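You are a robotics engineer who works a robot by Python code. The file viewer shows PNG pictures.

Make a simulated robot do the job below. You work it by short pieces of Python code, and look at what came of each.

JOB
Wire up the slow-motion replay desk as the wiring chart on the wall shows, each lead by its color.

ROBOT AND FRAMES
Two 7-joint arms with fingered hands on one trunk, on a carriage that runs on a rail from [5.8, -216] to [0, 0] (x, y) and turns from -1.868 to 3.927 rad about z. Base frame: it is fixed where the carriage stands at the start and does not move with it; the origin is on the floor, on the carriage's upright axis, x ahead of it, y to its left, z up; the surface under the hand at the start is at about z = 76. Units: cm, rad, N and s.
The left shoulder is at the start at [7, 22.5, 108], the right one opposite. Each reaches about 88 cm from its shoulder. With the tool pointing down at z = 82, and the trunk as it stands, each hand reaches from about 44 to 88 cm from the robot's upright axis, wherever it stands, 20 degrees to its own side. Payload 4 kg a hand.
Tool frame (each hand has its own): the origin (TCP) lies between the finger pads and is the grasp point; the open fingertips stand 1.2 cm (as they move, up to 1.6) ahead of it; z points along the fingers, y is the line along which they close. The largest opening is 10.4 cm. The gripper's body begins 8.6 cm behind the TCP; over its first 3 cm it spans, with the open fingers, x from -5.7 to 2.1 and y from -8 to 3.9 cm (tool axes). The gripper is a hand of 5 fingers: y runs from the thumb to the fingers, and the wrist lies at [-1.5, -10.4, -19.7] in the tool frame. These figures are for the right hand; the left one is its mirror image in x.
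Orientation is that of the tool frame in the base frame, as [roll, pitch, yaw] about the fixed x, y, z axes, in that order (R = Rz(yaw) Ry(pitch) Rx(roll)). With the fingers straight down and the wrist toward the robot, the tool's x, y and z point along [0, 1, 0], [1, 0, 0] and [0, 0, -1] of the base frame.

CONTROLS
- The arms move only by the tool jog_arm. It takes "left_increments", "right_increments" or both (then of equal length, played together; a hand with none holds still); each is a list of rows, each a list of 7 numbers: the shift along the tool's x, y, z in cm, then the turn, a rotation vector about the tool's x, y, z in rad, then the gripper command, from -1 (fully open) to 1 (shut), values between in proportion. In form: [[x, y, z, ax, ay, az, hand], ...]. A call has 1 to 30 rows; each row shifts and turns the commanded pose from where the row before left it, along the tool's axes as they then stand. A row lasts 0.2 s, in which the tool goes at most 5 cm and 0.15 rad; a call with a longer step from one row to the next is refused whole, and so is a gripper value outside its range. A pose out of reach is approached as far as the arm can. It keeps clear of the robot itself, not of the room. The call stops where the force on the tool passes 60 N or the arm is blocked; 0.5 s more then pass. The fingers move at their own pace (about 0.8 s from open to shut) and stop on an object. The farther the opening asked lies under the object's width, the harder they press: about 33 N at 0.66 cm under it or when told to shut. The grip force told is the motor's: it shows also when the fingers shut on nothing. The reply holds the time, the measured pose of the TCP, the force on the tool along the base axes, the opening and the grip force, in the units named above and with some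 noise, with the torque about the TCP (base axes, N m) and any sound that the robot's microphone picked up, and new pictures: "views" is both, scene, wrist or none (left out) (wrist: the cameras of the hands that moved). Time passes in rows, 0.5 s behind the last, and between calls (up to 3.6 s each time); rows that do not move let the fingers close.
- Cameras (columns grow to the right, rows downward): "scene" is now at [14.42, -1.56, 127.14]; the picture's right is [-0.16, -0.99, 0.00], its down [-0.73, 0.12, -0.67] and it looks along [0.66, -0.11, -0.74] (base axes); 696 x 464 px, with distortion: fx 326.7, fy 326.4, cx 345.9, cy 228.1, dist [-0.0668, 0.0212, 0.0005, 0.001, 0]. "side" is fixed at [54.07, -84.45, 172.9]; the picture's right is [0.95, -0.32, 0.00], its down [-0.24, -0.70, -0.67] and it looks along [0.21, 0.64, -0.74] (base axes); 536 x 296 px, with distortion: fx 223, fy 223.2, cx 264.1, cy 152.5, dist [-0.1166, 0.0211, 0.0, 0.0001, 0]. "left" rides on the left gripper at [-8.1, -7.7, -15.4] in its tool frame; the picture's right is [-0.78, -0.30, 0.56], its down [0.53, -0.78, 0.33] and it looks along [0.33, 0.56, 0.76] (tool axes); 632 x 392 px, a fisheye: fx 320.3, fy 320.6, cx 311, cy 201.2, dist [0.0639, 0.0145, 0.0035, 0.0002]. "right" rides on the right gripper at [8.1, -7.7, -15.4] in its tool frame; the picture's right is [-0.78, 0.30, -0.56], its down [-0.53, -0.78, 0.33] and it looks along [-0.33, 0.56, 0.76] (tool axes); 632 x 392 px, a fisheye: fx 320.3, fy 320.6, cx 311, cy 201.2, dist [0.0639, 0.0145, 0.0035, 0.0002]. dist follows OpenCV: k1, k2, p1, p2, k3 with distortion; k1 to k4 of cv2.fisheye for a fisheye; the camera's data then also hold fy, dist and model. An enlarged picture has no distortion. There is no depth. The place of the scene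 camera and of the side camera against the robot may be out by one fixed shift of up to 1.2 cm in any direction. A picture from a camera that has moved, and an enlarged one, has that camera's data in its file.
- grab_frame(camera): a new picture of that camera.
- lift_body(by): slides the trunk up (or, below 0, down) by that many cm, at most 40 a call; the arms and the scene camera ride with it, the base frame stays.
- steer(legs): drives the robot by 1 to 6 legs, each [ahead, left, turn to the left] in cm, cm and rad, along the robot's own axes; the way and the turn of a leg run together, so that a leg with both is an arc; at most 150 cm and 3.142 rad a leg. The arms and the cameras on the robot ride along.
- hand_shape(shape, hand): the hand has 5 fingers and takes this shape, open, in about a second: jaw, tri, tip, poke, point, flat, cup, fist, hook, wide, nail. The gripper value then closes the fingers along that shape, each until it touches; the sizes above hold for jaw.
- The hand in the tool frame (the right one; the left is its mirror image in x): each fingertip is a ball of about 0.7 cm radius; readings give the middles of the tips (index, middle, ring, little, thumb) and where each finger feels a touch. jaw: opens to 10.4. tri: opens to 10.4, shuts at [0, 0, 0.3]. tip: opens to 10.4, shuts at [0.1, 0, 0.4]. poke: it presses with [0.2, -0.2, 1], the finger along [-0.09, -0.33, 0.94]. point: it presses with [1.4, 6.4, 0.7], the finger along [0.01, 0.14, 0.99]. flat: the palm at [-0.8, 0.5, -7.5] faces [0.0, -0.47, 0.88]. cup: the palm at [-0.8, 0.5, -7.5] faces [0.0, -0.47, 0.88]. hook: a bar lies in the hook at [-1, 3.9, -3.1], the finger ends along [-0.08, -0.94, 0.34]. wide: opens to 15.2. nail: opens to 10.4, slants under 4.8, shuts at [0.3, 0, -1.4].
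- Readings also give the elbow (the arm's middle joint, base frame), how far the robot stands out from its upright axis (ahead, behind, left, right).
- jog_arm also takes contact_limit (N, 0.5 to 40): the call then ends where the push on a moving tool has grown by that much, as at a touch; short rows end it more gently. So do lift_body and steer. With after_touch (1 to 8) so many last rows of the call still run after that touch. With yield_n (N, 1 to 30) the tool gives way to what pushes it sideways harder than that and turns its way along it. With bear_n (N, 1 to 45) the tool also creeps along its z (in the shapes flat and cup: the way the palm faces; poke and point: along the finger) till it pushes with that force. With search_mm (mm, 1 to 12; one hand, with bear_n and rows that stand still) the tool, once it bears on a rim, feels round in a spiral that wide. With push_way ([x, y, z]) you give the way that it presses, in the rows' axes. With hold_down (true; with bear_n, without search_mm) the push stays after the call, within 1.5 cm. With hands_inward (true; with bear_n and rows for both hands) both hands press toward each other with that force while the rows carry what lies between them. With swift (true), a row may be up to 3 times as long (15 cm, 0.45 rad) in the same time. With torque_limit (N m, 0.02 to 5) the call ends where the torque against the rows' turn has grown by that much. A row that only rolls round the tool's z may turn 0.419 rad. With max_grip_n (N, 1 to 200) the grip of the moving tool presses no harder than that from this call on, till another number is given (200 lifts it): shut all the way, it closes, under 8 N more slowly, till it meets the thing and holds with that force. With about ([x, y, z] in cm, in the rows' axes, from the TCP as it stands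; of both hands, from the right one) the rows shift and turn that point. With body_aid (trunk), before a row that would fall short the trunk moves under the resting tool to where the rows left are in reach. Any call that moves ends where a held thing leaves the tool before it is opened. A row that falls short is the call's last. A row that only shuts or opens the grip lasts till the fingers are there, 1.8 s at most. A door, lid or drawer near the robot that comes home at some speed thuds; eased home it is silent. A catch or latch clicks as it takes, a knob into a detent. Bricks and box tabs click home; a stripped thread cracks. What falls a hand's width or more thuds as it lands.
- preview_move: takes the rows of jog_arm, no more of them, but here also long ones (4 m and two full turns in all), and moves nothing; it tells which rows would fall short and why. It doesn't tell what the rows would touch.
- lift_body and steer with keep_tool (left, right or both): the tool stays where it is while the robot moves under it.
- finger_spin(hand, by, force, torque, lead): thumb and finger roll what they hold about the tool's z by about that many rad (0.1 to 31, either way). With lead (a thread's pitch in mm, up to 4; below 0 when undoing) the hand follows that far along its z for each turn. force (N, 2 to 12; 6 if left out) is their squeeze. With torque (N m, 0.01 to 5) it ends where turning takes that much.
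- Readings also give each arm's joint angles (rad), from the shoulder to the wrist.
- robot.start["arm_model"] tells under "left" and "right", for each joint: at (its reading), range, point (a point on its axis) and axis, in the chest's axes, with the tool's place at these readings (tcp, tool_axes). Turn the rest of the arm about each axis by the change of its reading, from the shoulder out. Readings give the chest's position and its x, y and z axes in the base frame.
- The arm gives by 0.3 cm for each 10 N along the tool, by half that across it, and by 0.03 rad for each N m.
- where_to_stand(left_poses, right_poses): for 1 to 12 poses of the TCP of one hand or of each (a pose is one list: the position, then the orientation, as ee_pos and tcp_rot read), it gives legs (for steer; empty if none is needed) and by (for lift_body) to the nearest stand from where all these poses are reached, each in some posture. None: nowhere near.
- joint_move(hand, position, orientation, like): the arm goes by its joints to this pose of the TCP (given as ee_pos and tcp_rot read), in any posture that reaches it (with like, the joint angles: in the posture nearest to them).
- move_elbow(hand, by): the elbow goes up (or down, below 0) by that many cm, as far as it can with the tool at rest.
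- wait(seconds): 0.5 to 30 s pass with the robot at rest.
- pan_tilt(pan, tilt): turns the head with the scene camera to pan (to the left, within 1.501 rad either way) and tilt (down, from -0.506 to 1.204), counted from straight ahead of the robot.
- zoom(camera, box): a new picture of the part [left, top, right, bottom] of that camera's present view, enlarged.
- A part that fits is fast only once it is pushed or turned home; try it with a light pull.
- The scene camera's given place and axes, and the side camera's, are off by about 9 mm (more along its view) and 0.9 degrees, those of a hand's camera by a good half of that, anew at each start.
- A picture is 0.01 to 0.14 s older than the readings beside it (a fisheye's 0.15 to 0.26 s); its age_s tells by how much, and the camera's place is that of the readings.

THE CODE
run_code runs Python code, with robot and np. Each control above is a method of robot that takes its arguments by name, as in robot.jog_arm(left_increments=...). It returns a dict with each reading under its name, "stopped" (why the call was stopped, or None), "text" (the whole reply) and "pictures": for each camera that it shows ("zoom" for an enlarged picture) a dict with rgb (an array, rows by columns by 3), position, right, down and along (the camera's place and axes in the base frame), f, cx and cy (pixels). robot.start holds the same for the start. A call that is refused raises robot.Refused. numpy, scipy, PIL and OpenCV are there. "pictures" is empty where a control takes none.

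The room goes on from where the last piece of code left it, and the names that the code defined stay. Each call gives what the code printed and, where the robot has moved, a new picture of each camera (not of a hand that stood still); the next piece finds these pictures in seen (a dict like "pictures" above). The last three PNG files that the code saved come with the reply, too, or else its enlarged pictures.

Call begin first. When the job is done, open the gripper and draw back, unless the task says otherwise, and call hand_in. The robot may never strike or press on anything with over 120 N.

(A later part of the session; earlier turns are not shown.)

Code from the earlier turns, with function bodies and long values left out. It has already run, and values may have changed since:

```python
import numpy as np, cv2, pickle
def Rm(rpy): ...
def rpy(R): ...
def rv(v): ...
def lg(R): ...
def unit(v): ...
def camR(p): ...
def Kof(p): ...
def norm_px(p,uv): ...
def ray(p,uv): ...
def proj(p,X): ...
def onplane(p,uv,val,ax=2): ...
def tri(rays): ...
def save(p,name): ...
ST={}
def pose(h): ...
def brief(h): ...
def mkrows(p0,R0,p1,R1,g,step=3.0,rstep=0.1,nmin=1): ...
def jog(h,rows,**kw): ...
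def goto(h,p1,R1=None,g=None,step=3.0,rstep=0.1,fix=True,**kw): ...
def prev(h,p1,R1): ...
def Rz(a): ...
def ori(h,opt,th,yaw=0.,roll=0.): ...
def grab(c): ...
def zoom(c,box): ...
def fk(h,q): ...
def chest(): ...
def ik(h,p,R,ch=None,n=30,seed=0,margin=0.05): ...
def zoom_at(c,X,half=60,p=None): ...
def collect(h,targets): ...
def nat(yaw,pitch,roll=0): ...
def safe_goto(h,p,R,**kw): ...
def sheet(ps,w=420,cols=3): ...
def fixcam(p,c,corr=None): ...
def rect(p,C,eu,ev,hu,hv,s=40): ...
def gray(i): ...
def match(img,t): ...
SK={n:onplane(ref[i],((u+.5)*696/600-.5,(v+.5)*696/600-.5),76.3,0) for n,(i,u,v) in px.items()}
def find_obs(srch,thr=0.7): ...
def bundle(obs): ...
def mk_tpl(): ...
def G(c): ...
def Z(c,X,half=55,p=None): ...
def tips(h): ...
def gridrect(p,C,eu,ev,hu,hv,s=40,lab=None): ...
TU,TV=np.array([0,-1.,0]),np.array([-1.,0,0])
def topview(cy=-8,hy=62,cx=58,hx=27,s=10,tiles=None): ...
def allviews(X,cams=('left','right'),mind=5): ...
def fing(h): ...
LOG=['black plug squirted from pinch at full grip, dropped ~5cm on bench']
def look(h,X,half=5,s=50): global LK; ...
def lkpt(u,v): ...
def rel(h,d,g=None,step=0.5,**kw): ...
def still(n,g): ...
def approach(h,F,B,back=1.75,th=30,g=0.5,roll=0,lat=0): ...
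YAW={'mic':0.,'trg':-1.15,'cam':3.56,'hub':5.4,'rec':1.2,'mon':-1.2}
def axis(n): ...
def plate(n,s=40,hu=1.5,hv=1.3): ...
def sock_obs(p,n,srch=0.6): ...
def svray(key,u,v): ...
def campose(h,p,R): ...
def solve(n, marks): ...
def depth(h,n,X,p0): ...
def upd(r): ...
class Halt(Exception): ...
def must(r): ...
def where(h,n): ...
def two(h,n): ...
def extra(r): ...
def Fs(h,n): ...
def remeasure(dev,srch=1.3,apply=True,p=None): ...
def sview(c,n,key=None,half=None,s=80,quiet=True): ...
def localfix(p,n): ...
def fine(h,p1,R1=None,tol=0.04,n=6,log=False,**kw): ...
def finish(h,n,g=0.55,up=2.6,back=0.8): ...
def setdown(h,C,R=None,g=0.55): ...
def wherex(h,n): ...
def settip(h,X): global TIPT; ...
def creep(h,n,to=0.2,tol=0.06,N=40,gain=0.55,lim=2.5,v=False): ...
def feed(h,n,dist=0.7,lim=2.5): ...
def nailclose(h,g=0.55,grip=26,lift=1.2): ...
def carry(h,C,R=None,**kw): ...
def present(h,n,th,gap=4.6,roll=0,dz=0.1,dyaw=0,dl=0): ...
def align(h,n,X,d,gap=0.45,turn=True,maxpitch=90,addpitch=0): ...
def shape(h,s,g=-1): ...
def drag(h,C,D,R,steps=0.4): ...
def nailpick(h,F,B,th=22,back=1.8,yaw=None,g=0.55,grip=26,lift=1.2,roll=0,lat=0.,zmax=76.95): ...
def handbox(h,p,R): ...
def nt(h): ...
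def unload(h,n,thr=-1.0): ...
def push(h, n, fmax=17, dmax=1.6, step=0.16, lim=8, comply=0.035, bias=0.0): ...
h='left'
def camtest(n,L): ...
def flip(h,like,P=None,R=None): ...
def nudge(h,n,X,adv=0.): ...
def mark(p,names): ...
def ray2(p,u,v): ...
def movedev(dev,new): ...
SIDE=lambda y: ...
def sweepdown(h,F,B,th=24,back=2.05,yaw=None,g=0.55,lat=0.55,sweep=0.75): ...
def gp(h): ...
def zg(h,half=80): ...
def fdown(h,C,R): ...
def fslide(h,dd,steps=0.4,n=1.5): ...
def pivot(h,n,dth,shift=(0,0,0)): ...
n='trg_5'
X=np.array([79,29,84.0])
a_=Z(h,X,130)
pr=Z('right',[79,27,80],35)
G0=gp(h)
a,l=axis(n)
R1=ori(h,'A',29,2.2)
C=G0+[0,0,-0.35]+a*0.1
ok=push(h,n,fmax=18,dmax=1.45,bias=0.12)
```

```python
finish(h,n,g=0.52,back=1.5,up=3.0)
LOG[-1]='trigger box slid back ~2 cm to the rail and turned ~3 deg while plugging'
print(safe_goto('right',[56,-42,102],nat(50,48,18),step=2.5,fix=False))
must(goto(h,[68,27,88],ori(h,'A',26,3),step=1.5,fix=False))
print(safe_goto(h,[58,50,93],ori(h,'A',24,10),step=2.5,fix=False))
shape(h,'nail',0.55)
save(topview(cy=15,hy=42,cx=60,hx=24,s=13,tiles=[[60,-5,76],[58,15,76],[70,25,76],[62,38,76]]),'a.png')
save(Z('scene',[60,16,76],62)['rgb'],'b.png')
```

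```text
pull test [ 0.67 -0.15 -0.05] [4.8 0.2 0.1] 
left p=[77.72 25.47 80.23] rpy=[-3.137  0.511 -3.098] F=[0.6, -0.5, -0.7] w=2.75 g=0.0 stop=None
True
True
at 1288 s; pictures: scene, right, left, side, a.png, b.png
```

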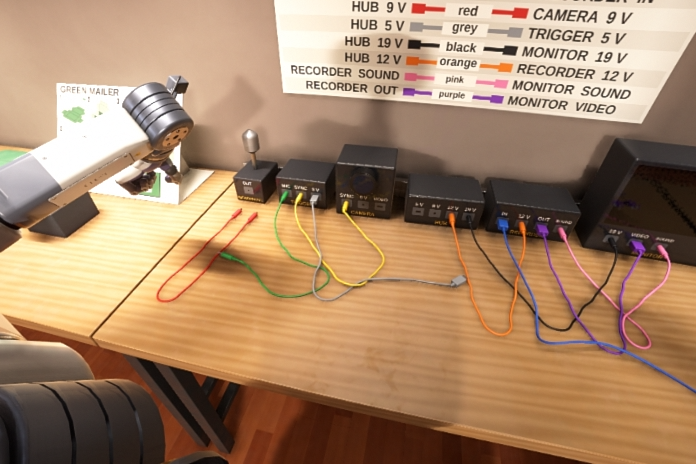

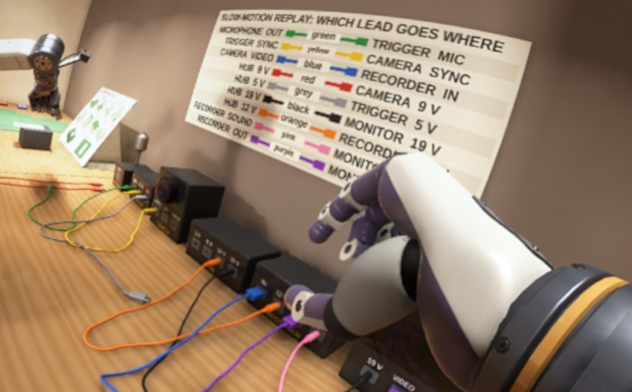

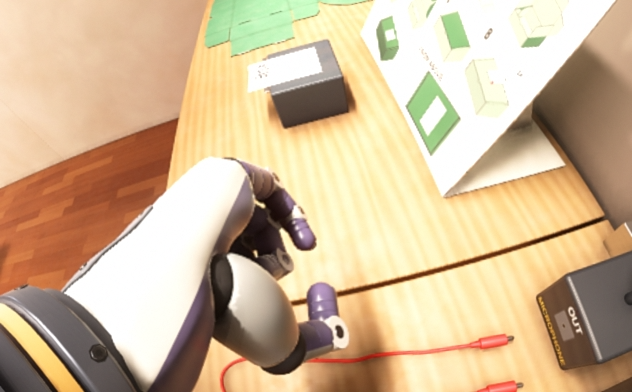

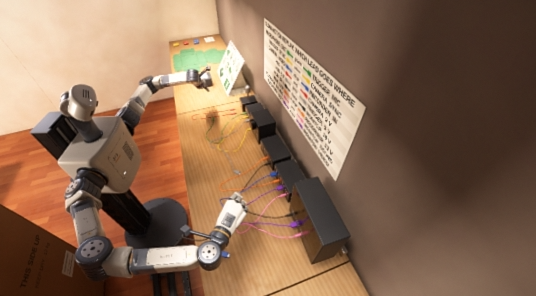

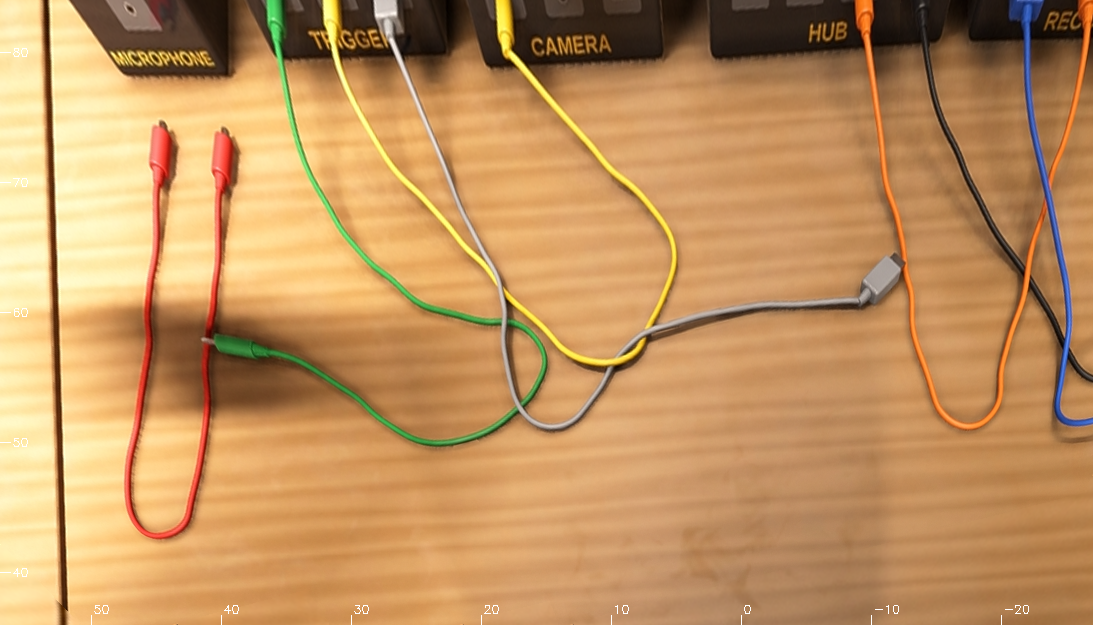

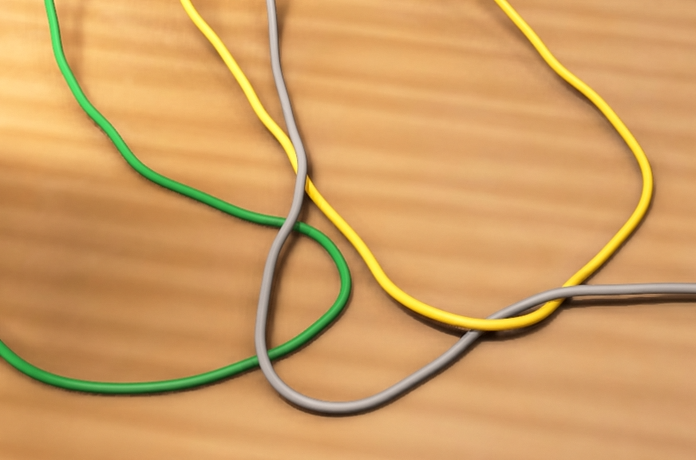

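```python
print(safe_goto(h,[67.5,41,82.6],ori(h,'A',28,0),g=0.55,step=2,fix=False)); upd(robot.wait(seconds=0.5))
save(look(h,[72,42,76.72],7,40),'a.png'); print(ST['left_joint angles'])
```

```text
True
[1.874, 1.391, -2.056, 1.761, -2.332, 1.513, -0.637]
at 1291 s; pictures: scene, left, side, a.png
```

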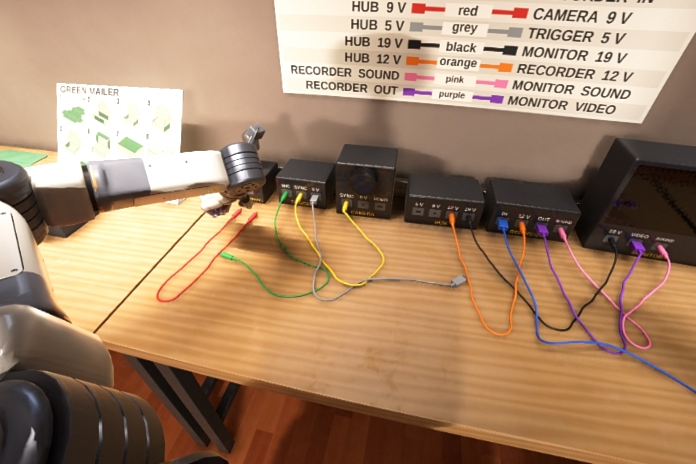

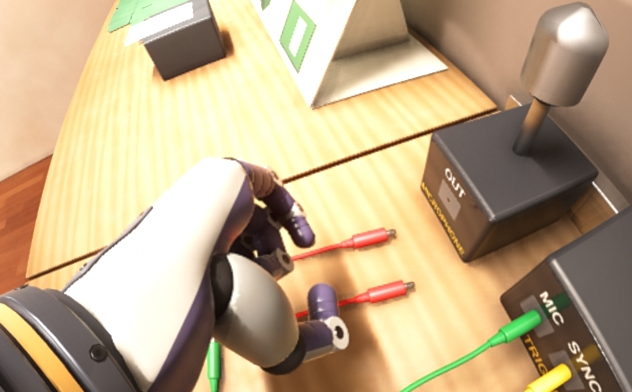

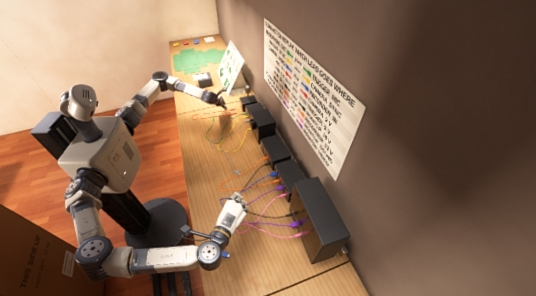

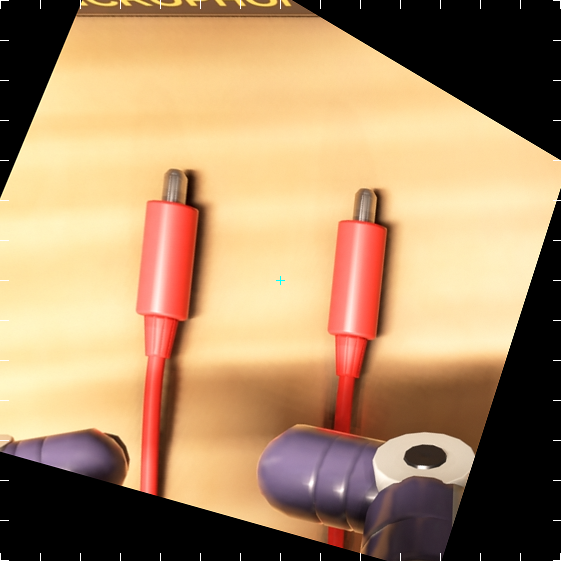

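```python
F=lkpt(363,223); B=lkpt(352,336); print(F,B)
C=nailpick(h,F,B,th=30,back=2.1,g=0.55,lat=0.1); zg(h)
```

```text
[73.425 39.925 76.72 ] [70.6  40.2  76.72]
yaw -5.6 down [76.831 76.839] [None, None, None, None, [0.2, -2.15, -0.68]]
0.68 [-0.42, 0.88, -1.31] [-0.32, -1.39, -1.66] touch=[[-0.22, 0.68, -1.26], None, None, None, [-0.3, -0.69, -1.33]]
left p=[71.61 40.14 76.3 ] rpy=[3.139 0.524 3.041] F=[-0.1, -1.2, 0.1] w=0.59 g=11.9 stop=None [-0.53, 0.87, -1.45] [-0.32, -1.39, -1.42] touch=[[-0.42, 0.41, -1.04], None, None, None, [-0.37, -0.84, -1.09]]
at 1301 s; pictures: scene, left, side, a.png
```

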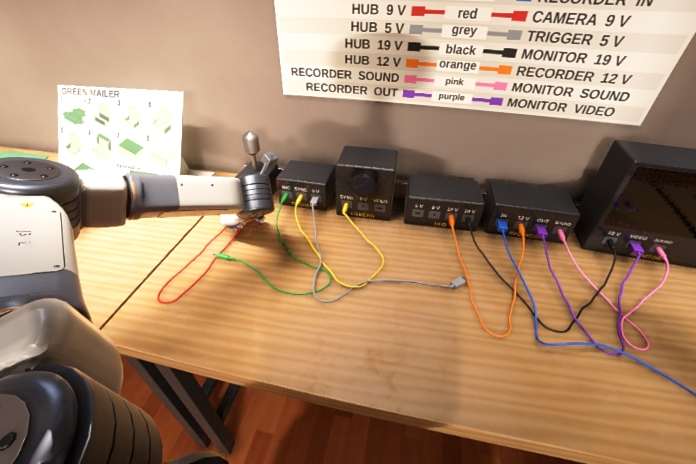

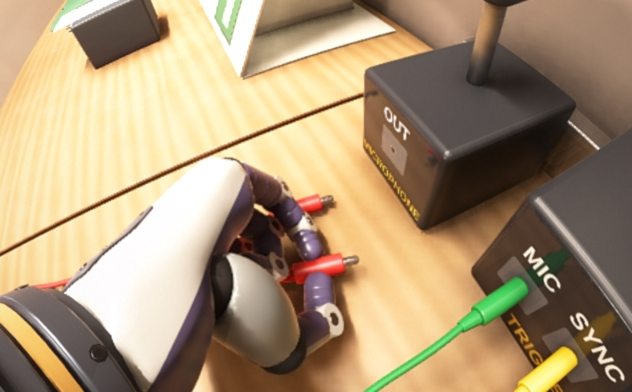

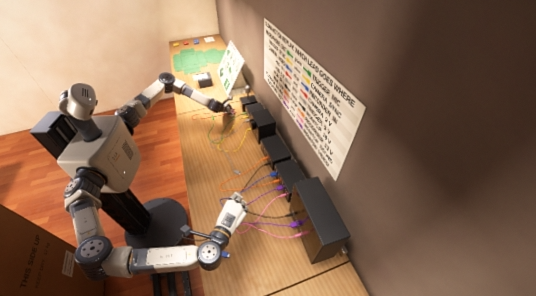

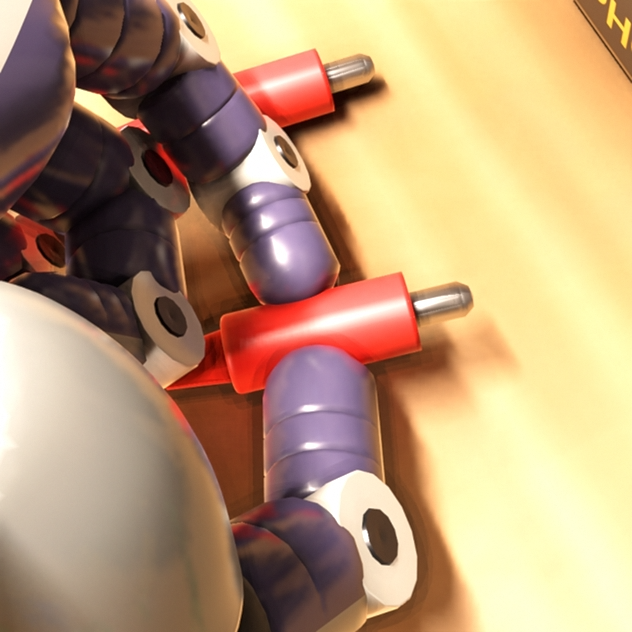

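```python
carry(h,[70,40,82]); carry(h,[63,43,92]); print(brief(h),fing(h)); upd(robot.wait(seconds=0.5))
save(Z('scene',[57,41,78],62)['rgb'],'b.png'); zg(h)
```

```text
left p=[63.49 43.02 90.86] rpy=[3.139 0.524 3.041] F=[-0.7, 0.7, -0.8] w=0.56 g=12.4 stop=None [-0.53, 0.87, -1.45] [-0.35, -1.24, -1.5] touch=[[-0.57, 0.33, -1.07], None, None, None, [-0.5, -0.7, -1.13]]
at 1305 s; pictures: scene, left, side, b.png, a.png
```

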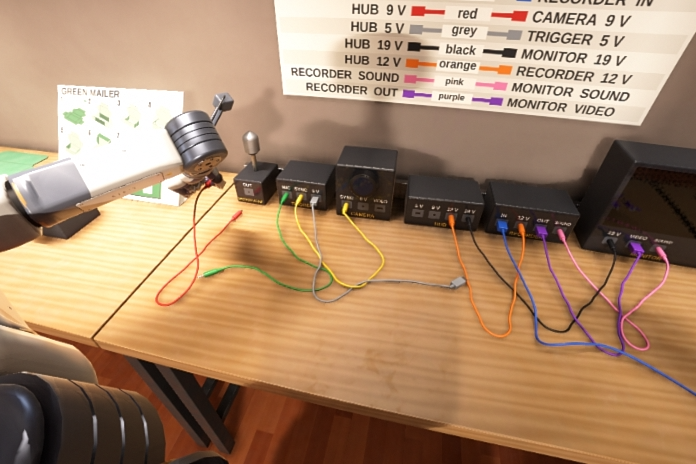

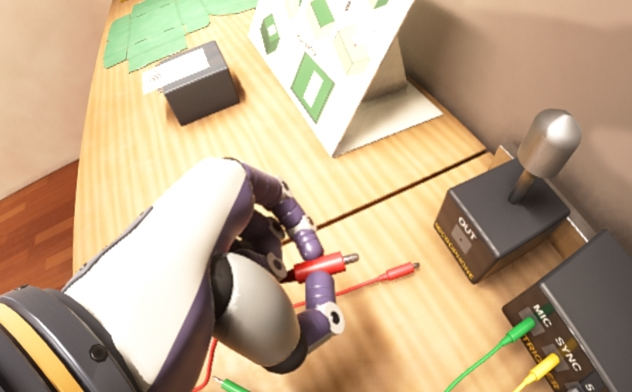

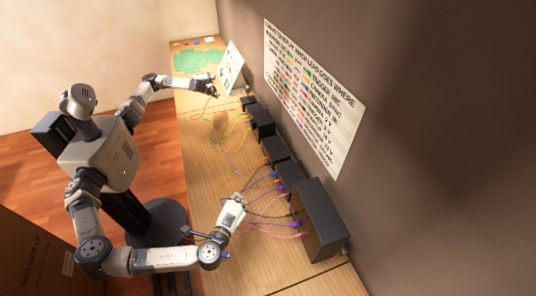

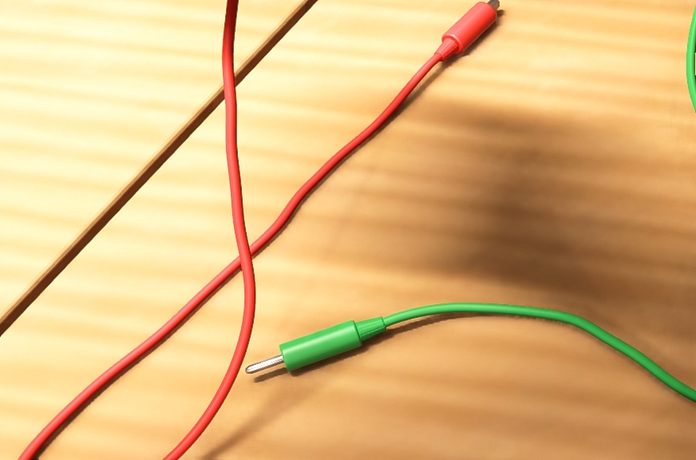

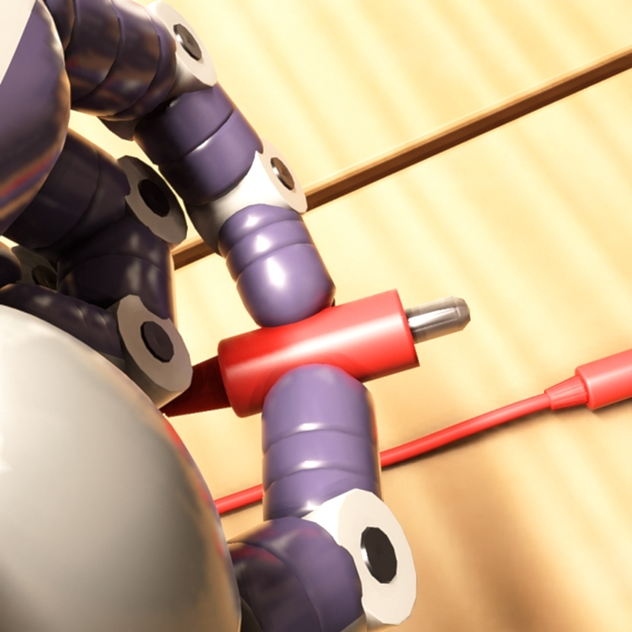

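```python
n='cam_9'
carry(h,[64,38,99]); carry(h,[66,24,98],ori(h,'A',30,0)); carry(h,[68,13,92],ori(h,'A',30,3,5)); print(brief(h),fing(h))
carry(h,[71.5,12.5,83],ori(h,'A',30,3.5,8)); upd(robot.wait(seconds=0.5)); print(brief(h),fing(h))
save(sview(h,n),'a.png')
```

```text
left p=[68.41 13.16 90.68] rpy=[ 3.05   0.523 -3.132] F=[-0.4, -0.2, 0.2] w=0.57 g=11.8 stop=None [-0.5, 0.92, -1.3] [-0.35, -1.24, -1.5] touch=[[-0.36, 0.4, -1.09], None, None, None, [-0.53, -0.63, -1.07]]
left p=[71.82 12.74 81.59] rpy=[2.981 0.513 3.118] F=[-0.5, -0.1, -0.6] w=0.57 g=11.7 stop=None [-0.5, 0.93, -1.35] [-0.54, -1.21, -1.6] touch=[[-0.53, 0.4, -1.15], None, None, None, [-0.55, -0.66, -1.17]]
at 1316 s; pictures: scene, left, side, a.png
```

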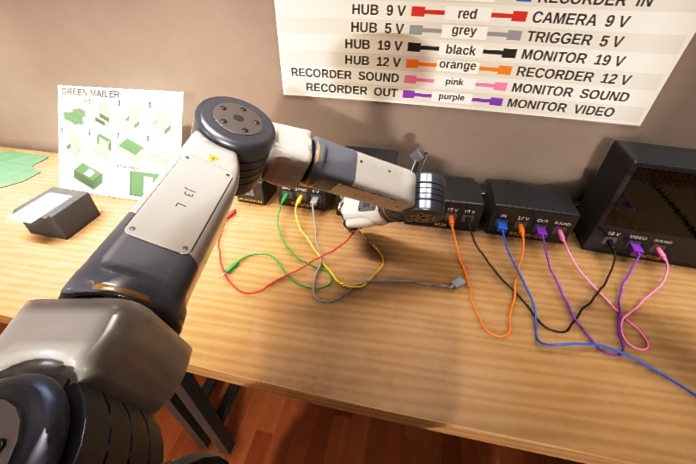

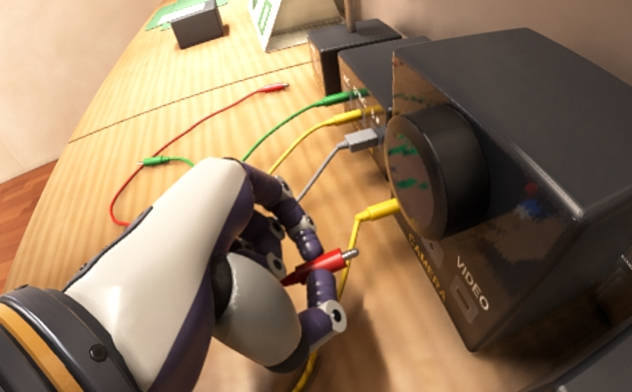

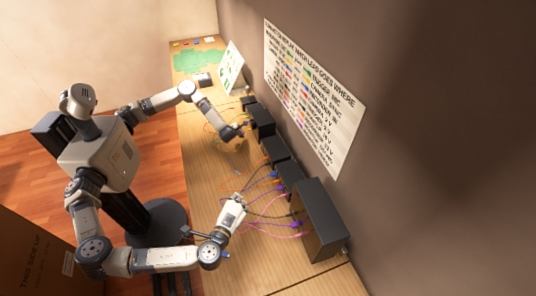

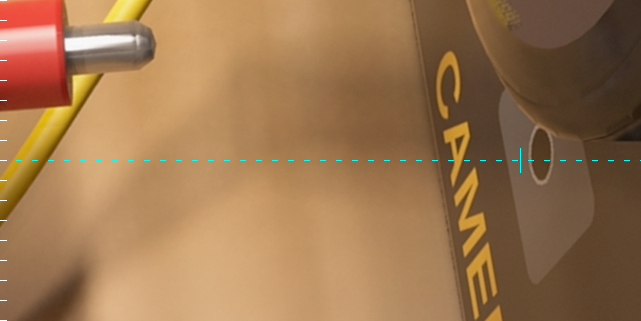

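```python
present(h,n,30,gap=4.4,dz=0.45,roll=10)
print(safe_goto('right',[68,-23,95],nat(62,52,22),step=2.5,fix=False))
upd(robot.wait(seconds=0.5)); two(h,n)
```

```text
left p=[75.57 13.04 78.84] rpy=[2.935 0.511 3.104] F=[0.1, -0.5, -0.2] w=0.52 g=11.8 stop=None [-0.5, 0.93, -1.35] [-0.41, -1.14, -1.5] touch=[[-0.39, 0.34, -1.21], None, None, None, [-0.52, -0.74, -1.2]]
True
at 1320 s; pictures: scene, right, left, side, a.png
```

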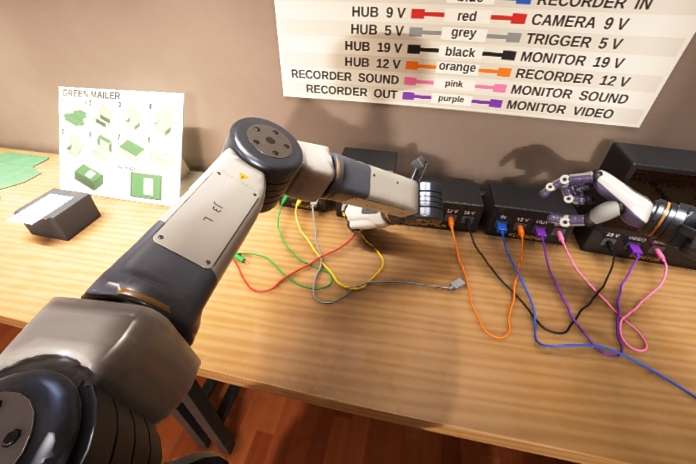

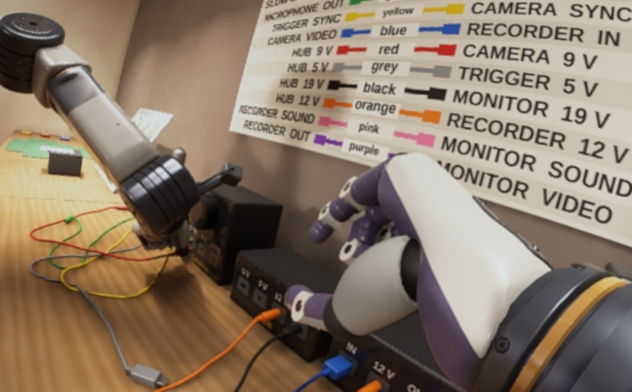

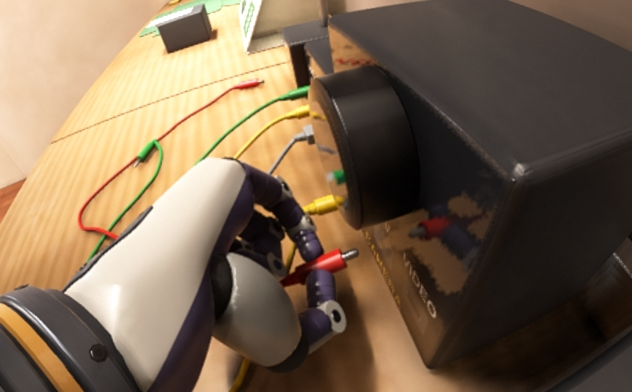

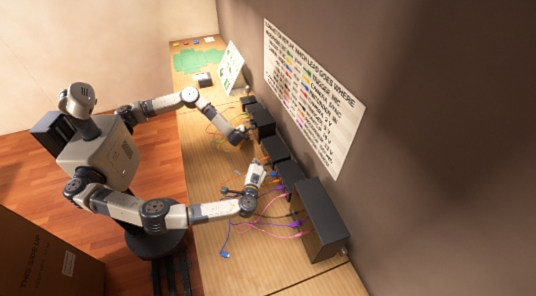

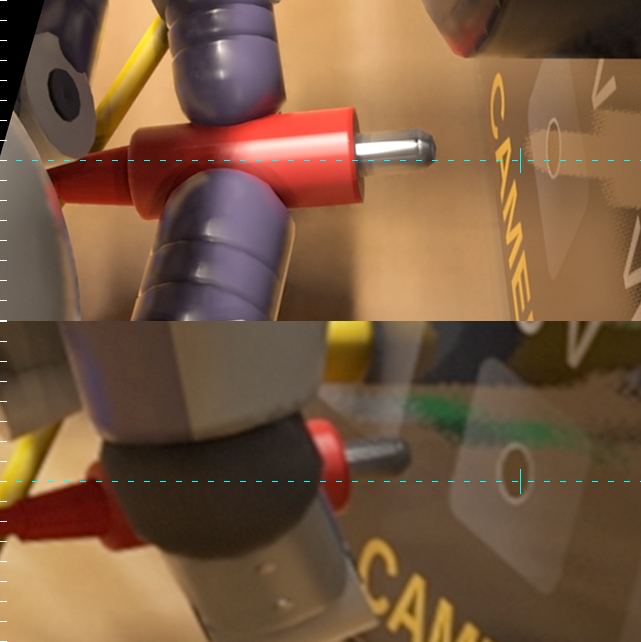

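```python
X,d=solve(n,{'left':((554,148),(437,148),(132,174)),'right':((516,152),(412,134),(5,203))})
align(h,n,X,d,gap=0.55,maxpitch=7); upd(robot.wait(seconds=0.5)); two(h,n)
a,l=axis(n); pr=Z('right',[77,13,84],60); save(gridrect(pr,np.array([77,12.9,84.]),a,np.array([0,0,-1.]),7,7,40),'b.png')
```

```text
tip along -1.50 left -0.22 up 0.35 | yaw -2.0 pitch 12.1 res [0.01 0.01]
[-0.55 -0.14  0.07] left p=[76.38 13.08 78.83] rpy=[ 2.95   0.397 -3.139] F=[0.4, -0.2, 0.0] w=0.52 g=12.1 stop=None
at 1322 s; pictures: scene, left, side, a.png, b.png
```

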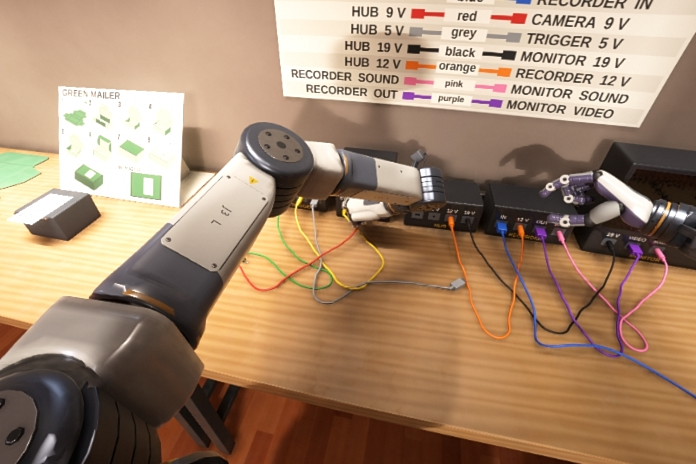

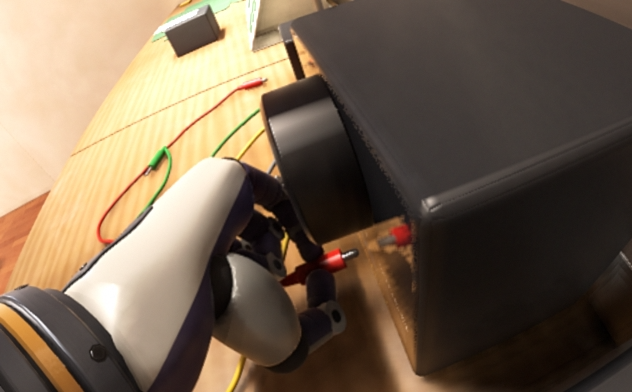

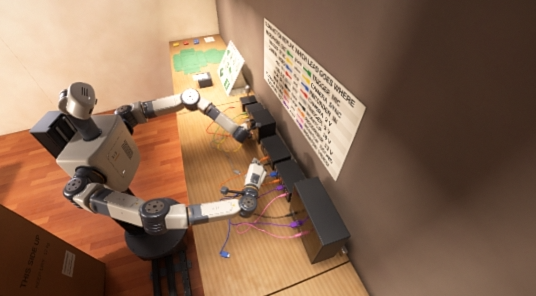

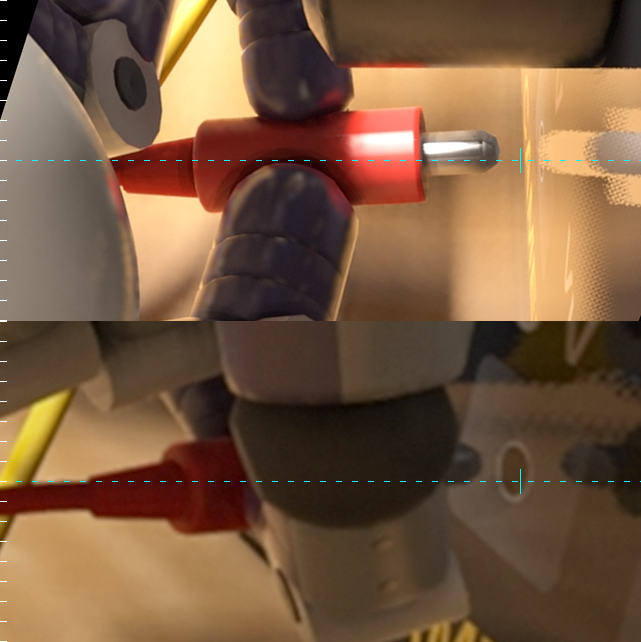

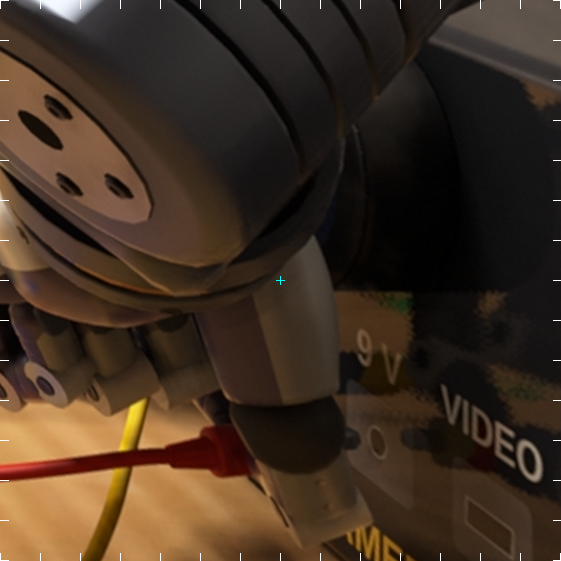

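```python
X,d=solve(n,{'left':((543,150),(499,152),(197,166)),'right':((514,150),(481,142),(92,177))})
nudge(h,n,X,0.2); feed(h,n,0.7); upd(robot.wait(seconds=0.5)); two(h,n); print(fing(h))
```

```text
tip along -0.55 left -0.14 up 0.17 | yaw -0.8 pitch 6.1 res [0.01 0.01]
feed [0.34 0.17 0.07] [-2.  -0.2 -0.2] 0.56 11.7 
[-0.41, 0.8, -1.33] [-0.4, -1.23, -1.59] touch=[[-0.24, 0.35, -1.01], None, None, None, [-0.32, -0.69, -1.2]]
at 1326 s; pictures: scene, left, side, a.png
```

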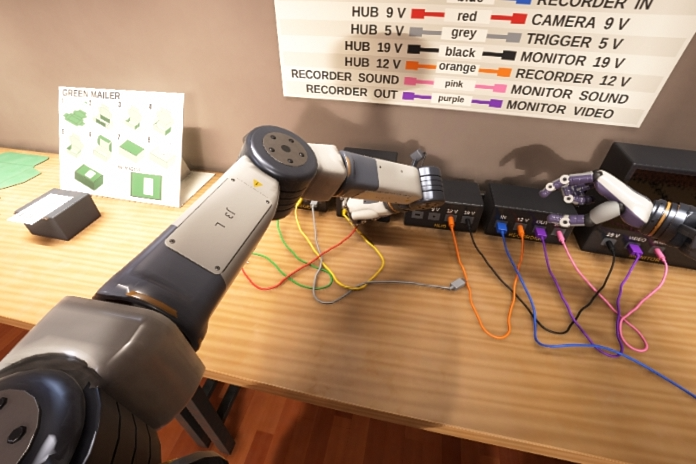

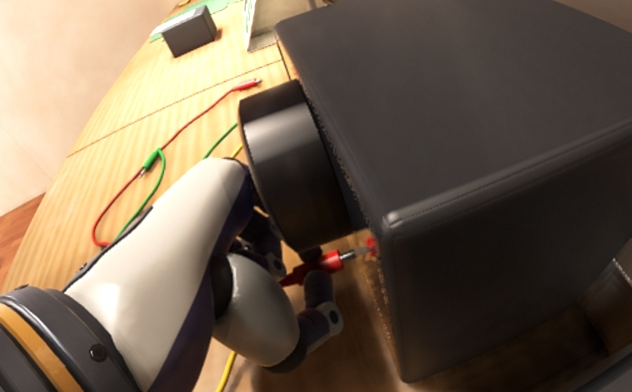

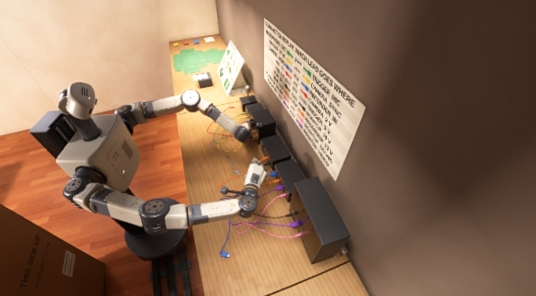

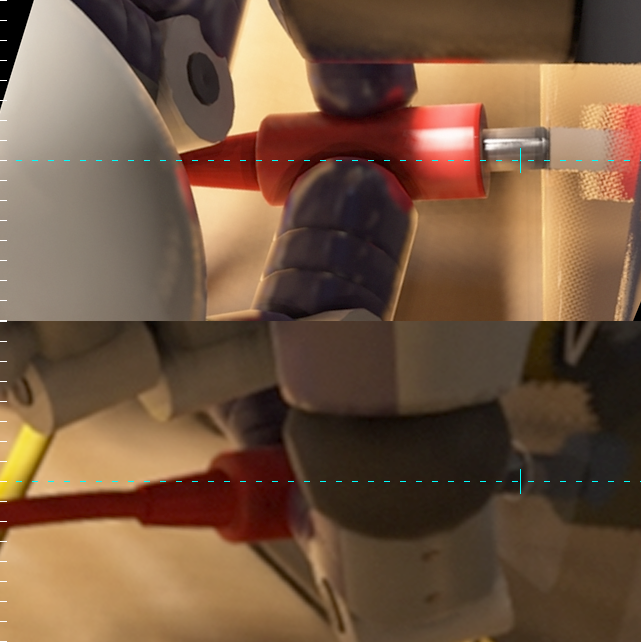

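```python
pivot(h,n,1.5,a*0.12+[0,0,0.13]); print(Fs(h,n)); pivot(h,n,2.5,a*0.12+[0,0,0.13]); print(Fs(h,n),fing(h)); upd(robot.wait(seconds=0.5)); two(h,n)
```

```text
[-1.2 -0.7 -1.4]
[-3.6 -0.9 -1.3] [-0.44, 0.82, -1.41] [-0.18, -1.26, -1.43] touch=[[-0.17, 0.44, -1.08], None, None, None, [-0.42, -0.65, -1.08]]
at 1329 s; pictures: scene, left, side, a.png
```

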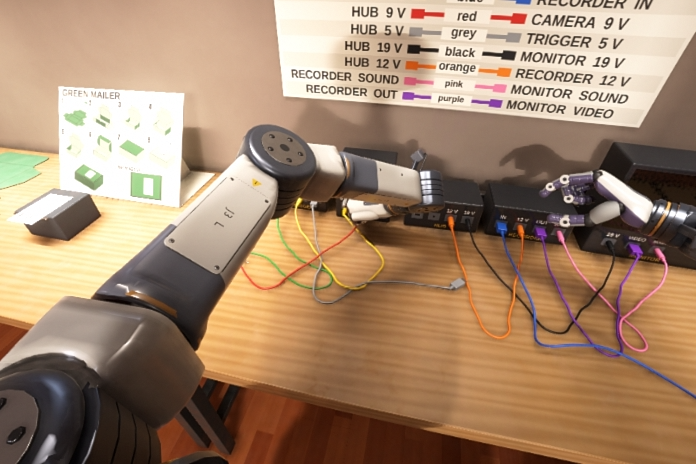

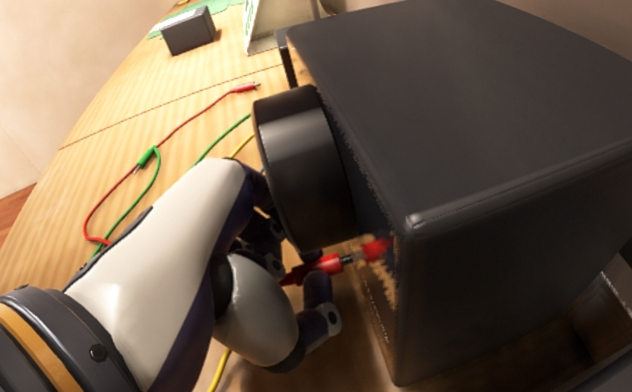

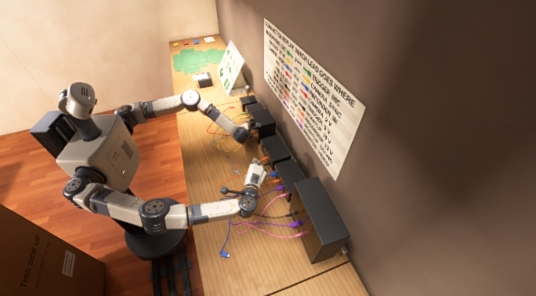

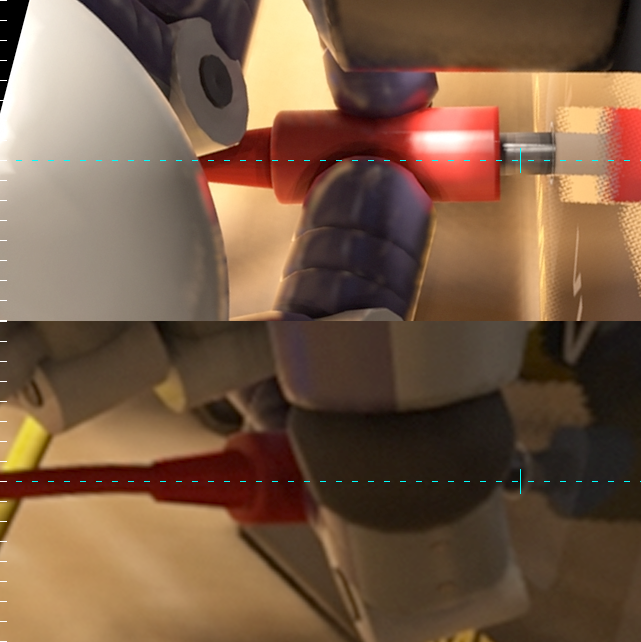

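```python
settip(h,SK[n]+a*0.25)
ok=push(h,n,fmax=17,dmax=1.6); print(ok,fing(h)); upd(robot.wait(seconds=0.5)); two(h,n)
```

```text
[ 0.43 -0.03 -0.05] [-5.  -1.  -1.7] 0.41 26.0 -0.18 
   [ 0.52 -0.03 -0.02] [-8.7  0.1 -2.3] 0.41 25.9 -0.12 
   [ 0.52 -0.21 -0.11] [-7.8  0.9 -0.8] 0.41 25.7 -0.12 
   [ 0.61 -0.11 -0.14] [-13.7  -0.1  -0.6] 0.46 25.9 -0.28 
   [ 0.78 -0.16 -0.17] [-14.1   0.4  -0.9] 0.47 26.0 -0.28 
   [ 0.95 -0.1  -0.18] [-9.9 -0.2 -2.2] 0.47 26.0 -0.28 heard: snap
True [-0.44, 0.82, -1.41] [-0.28, -1.07, -1.6] touch=[[-0.24, 0.43, -1.07], None, None, None, [-0.36, -0.72, -1.11]]
at 1337 s; pictures: scene, left, side, a.png
```

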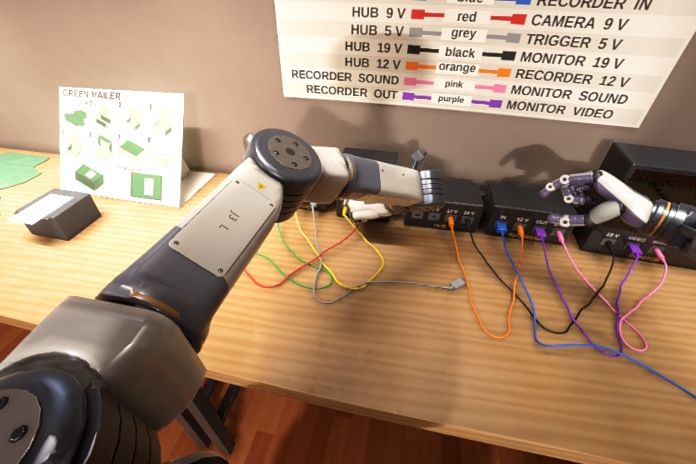

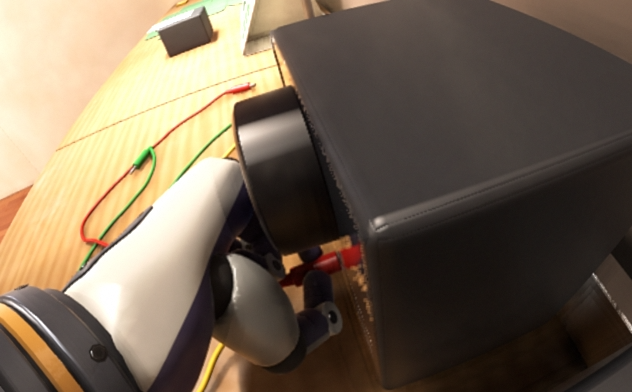

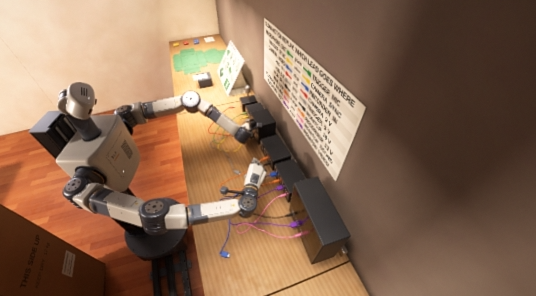

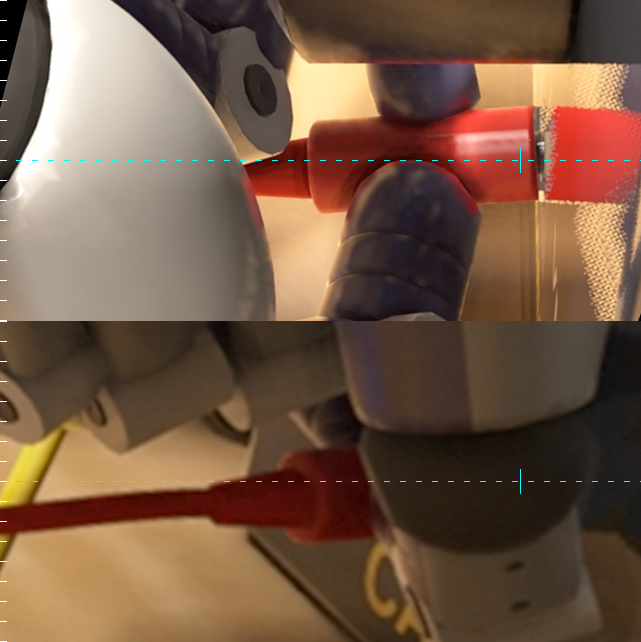

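```python
finish(h,n,g=0.6,back=2.0,up=2.1)
must(rel(h,-a*5+[0,0,3.5],step=0.8,contact_limit=4))
print(safe_goto('right',[56,-42,102],nat(50,48,18),step=2.5,fix=False))
print(safe_goto(h,[64,30,90],ori(h,'A',26,5),step=2.5,fix=False))
print(safe_goto(h,[56,52,95],ori(h,'A',24,10),step=2.5,fix=False))
save(topview(cy=25,hy=32,cx=60,hx=24,s=15,tiles=[[58,12,76],[70,22,76],[55,33,76],[68,40,76]]),'a.png')
save(Z('scene',[57,38,76],62)['rgb'],'b.png')
```

```text
pull test [ 0.85 -0.2  -0.19] [ 2.4 -2.5 -0.1] 
left p=[78.04 13.24 78.73] rpy=[ 2.939  0.463 -3.139] F=[-0.4, 0.1, -0.2] w=2.12 g=0.0 stop=None
True
True
True
at 1358 s; pictures: scene, right, left, side, a.png, b.png
```

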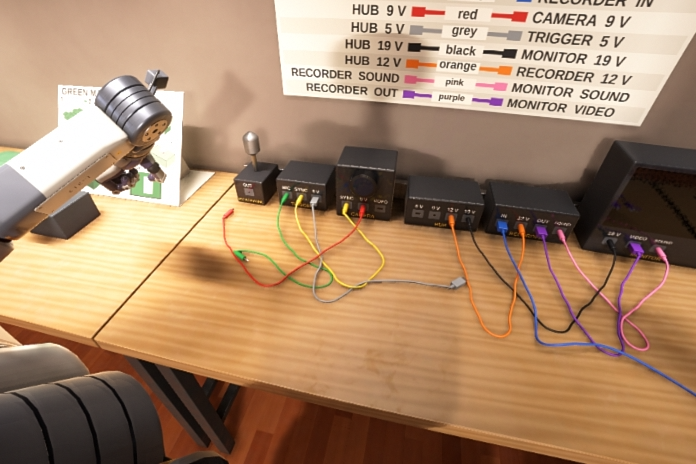

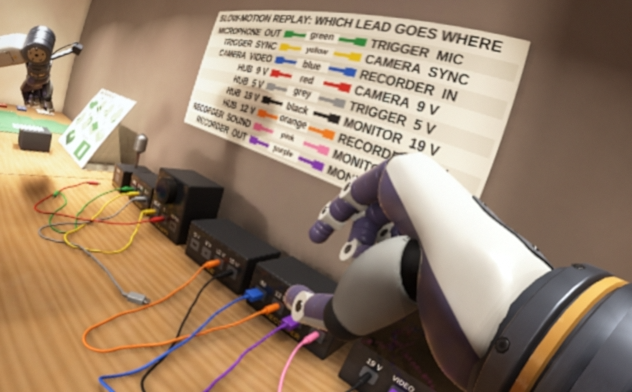

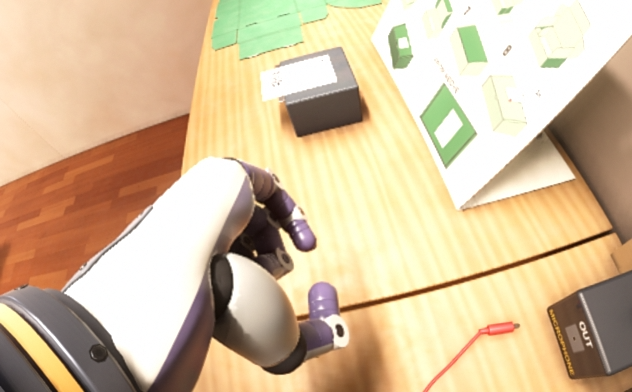

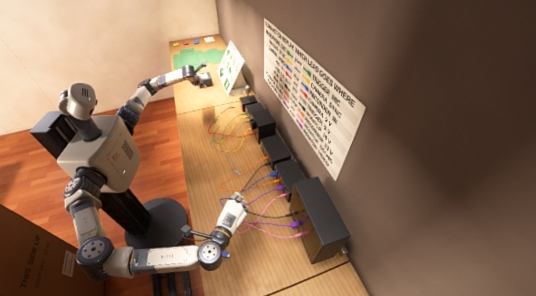

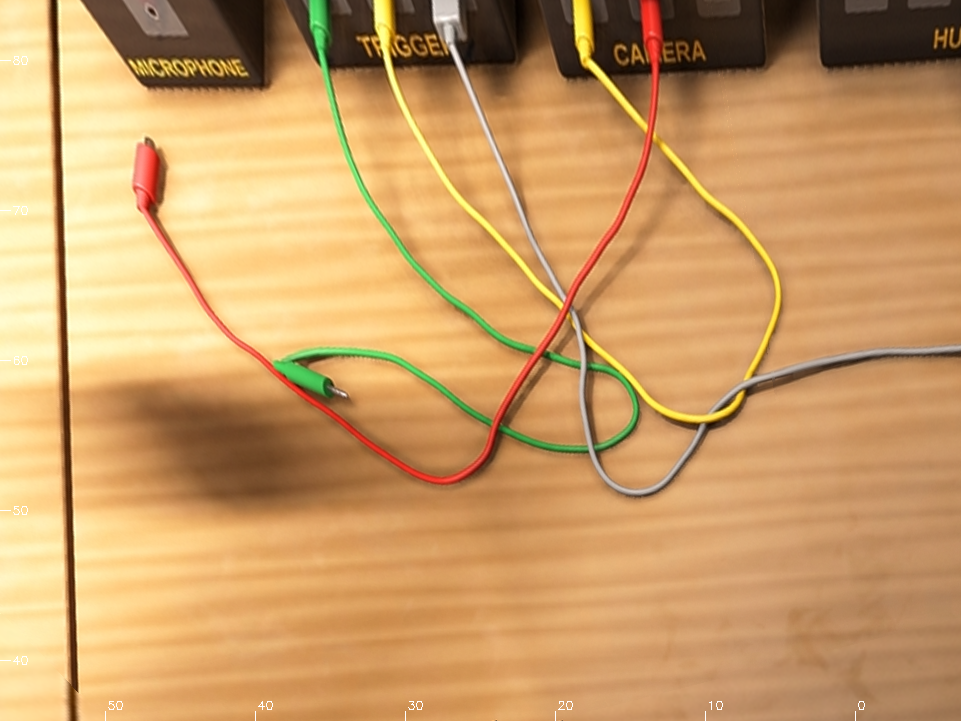

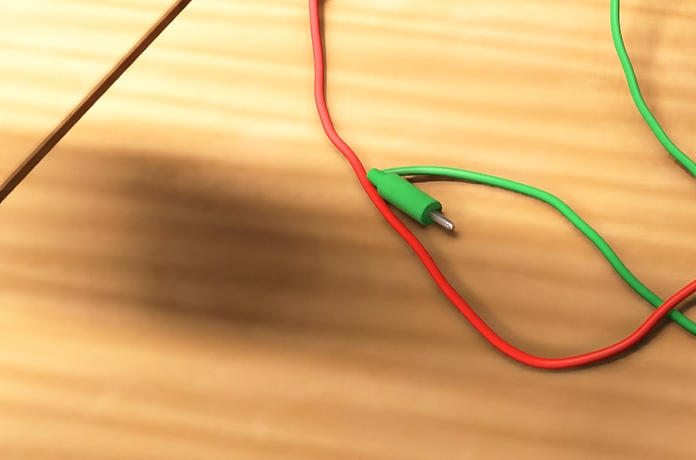

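```python
print(safe_goto(h,[68,47,82.6],ori(h,'A',26,0),g=0.55,step=2,fix=False)); upd(robot.wait(seconds=0.5))
save(look(h,[72.3,47.3,76.72],5,50),'a.png'); print(ST['left_joint angles'])
```

```text
True
[2.044, 1.44, -2.234, 1.642, -2.309, 1.412, -0.778]
at 1360 s; pictures: scene, left, side, a.png
```

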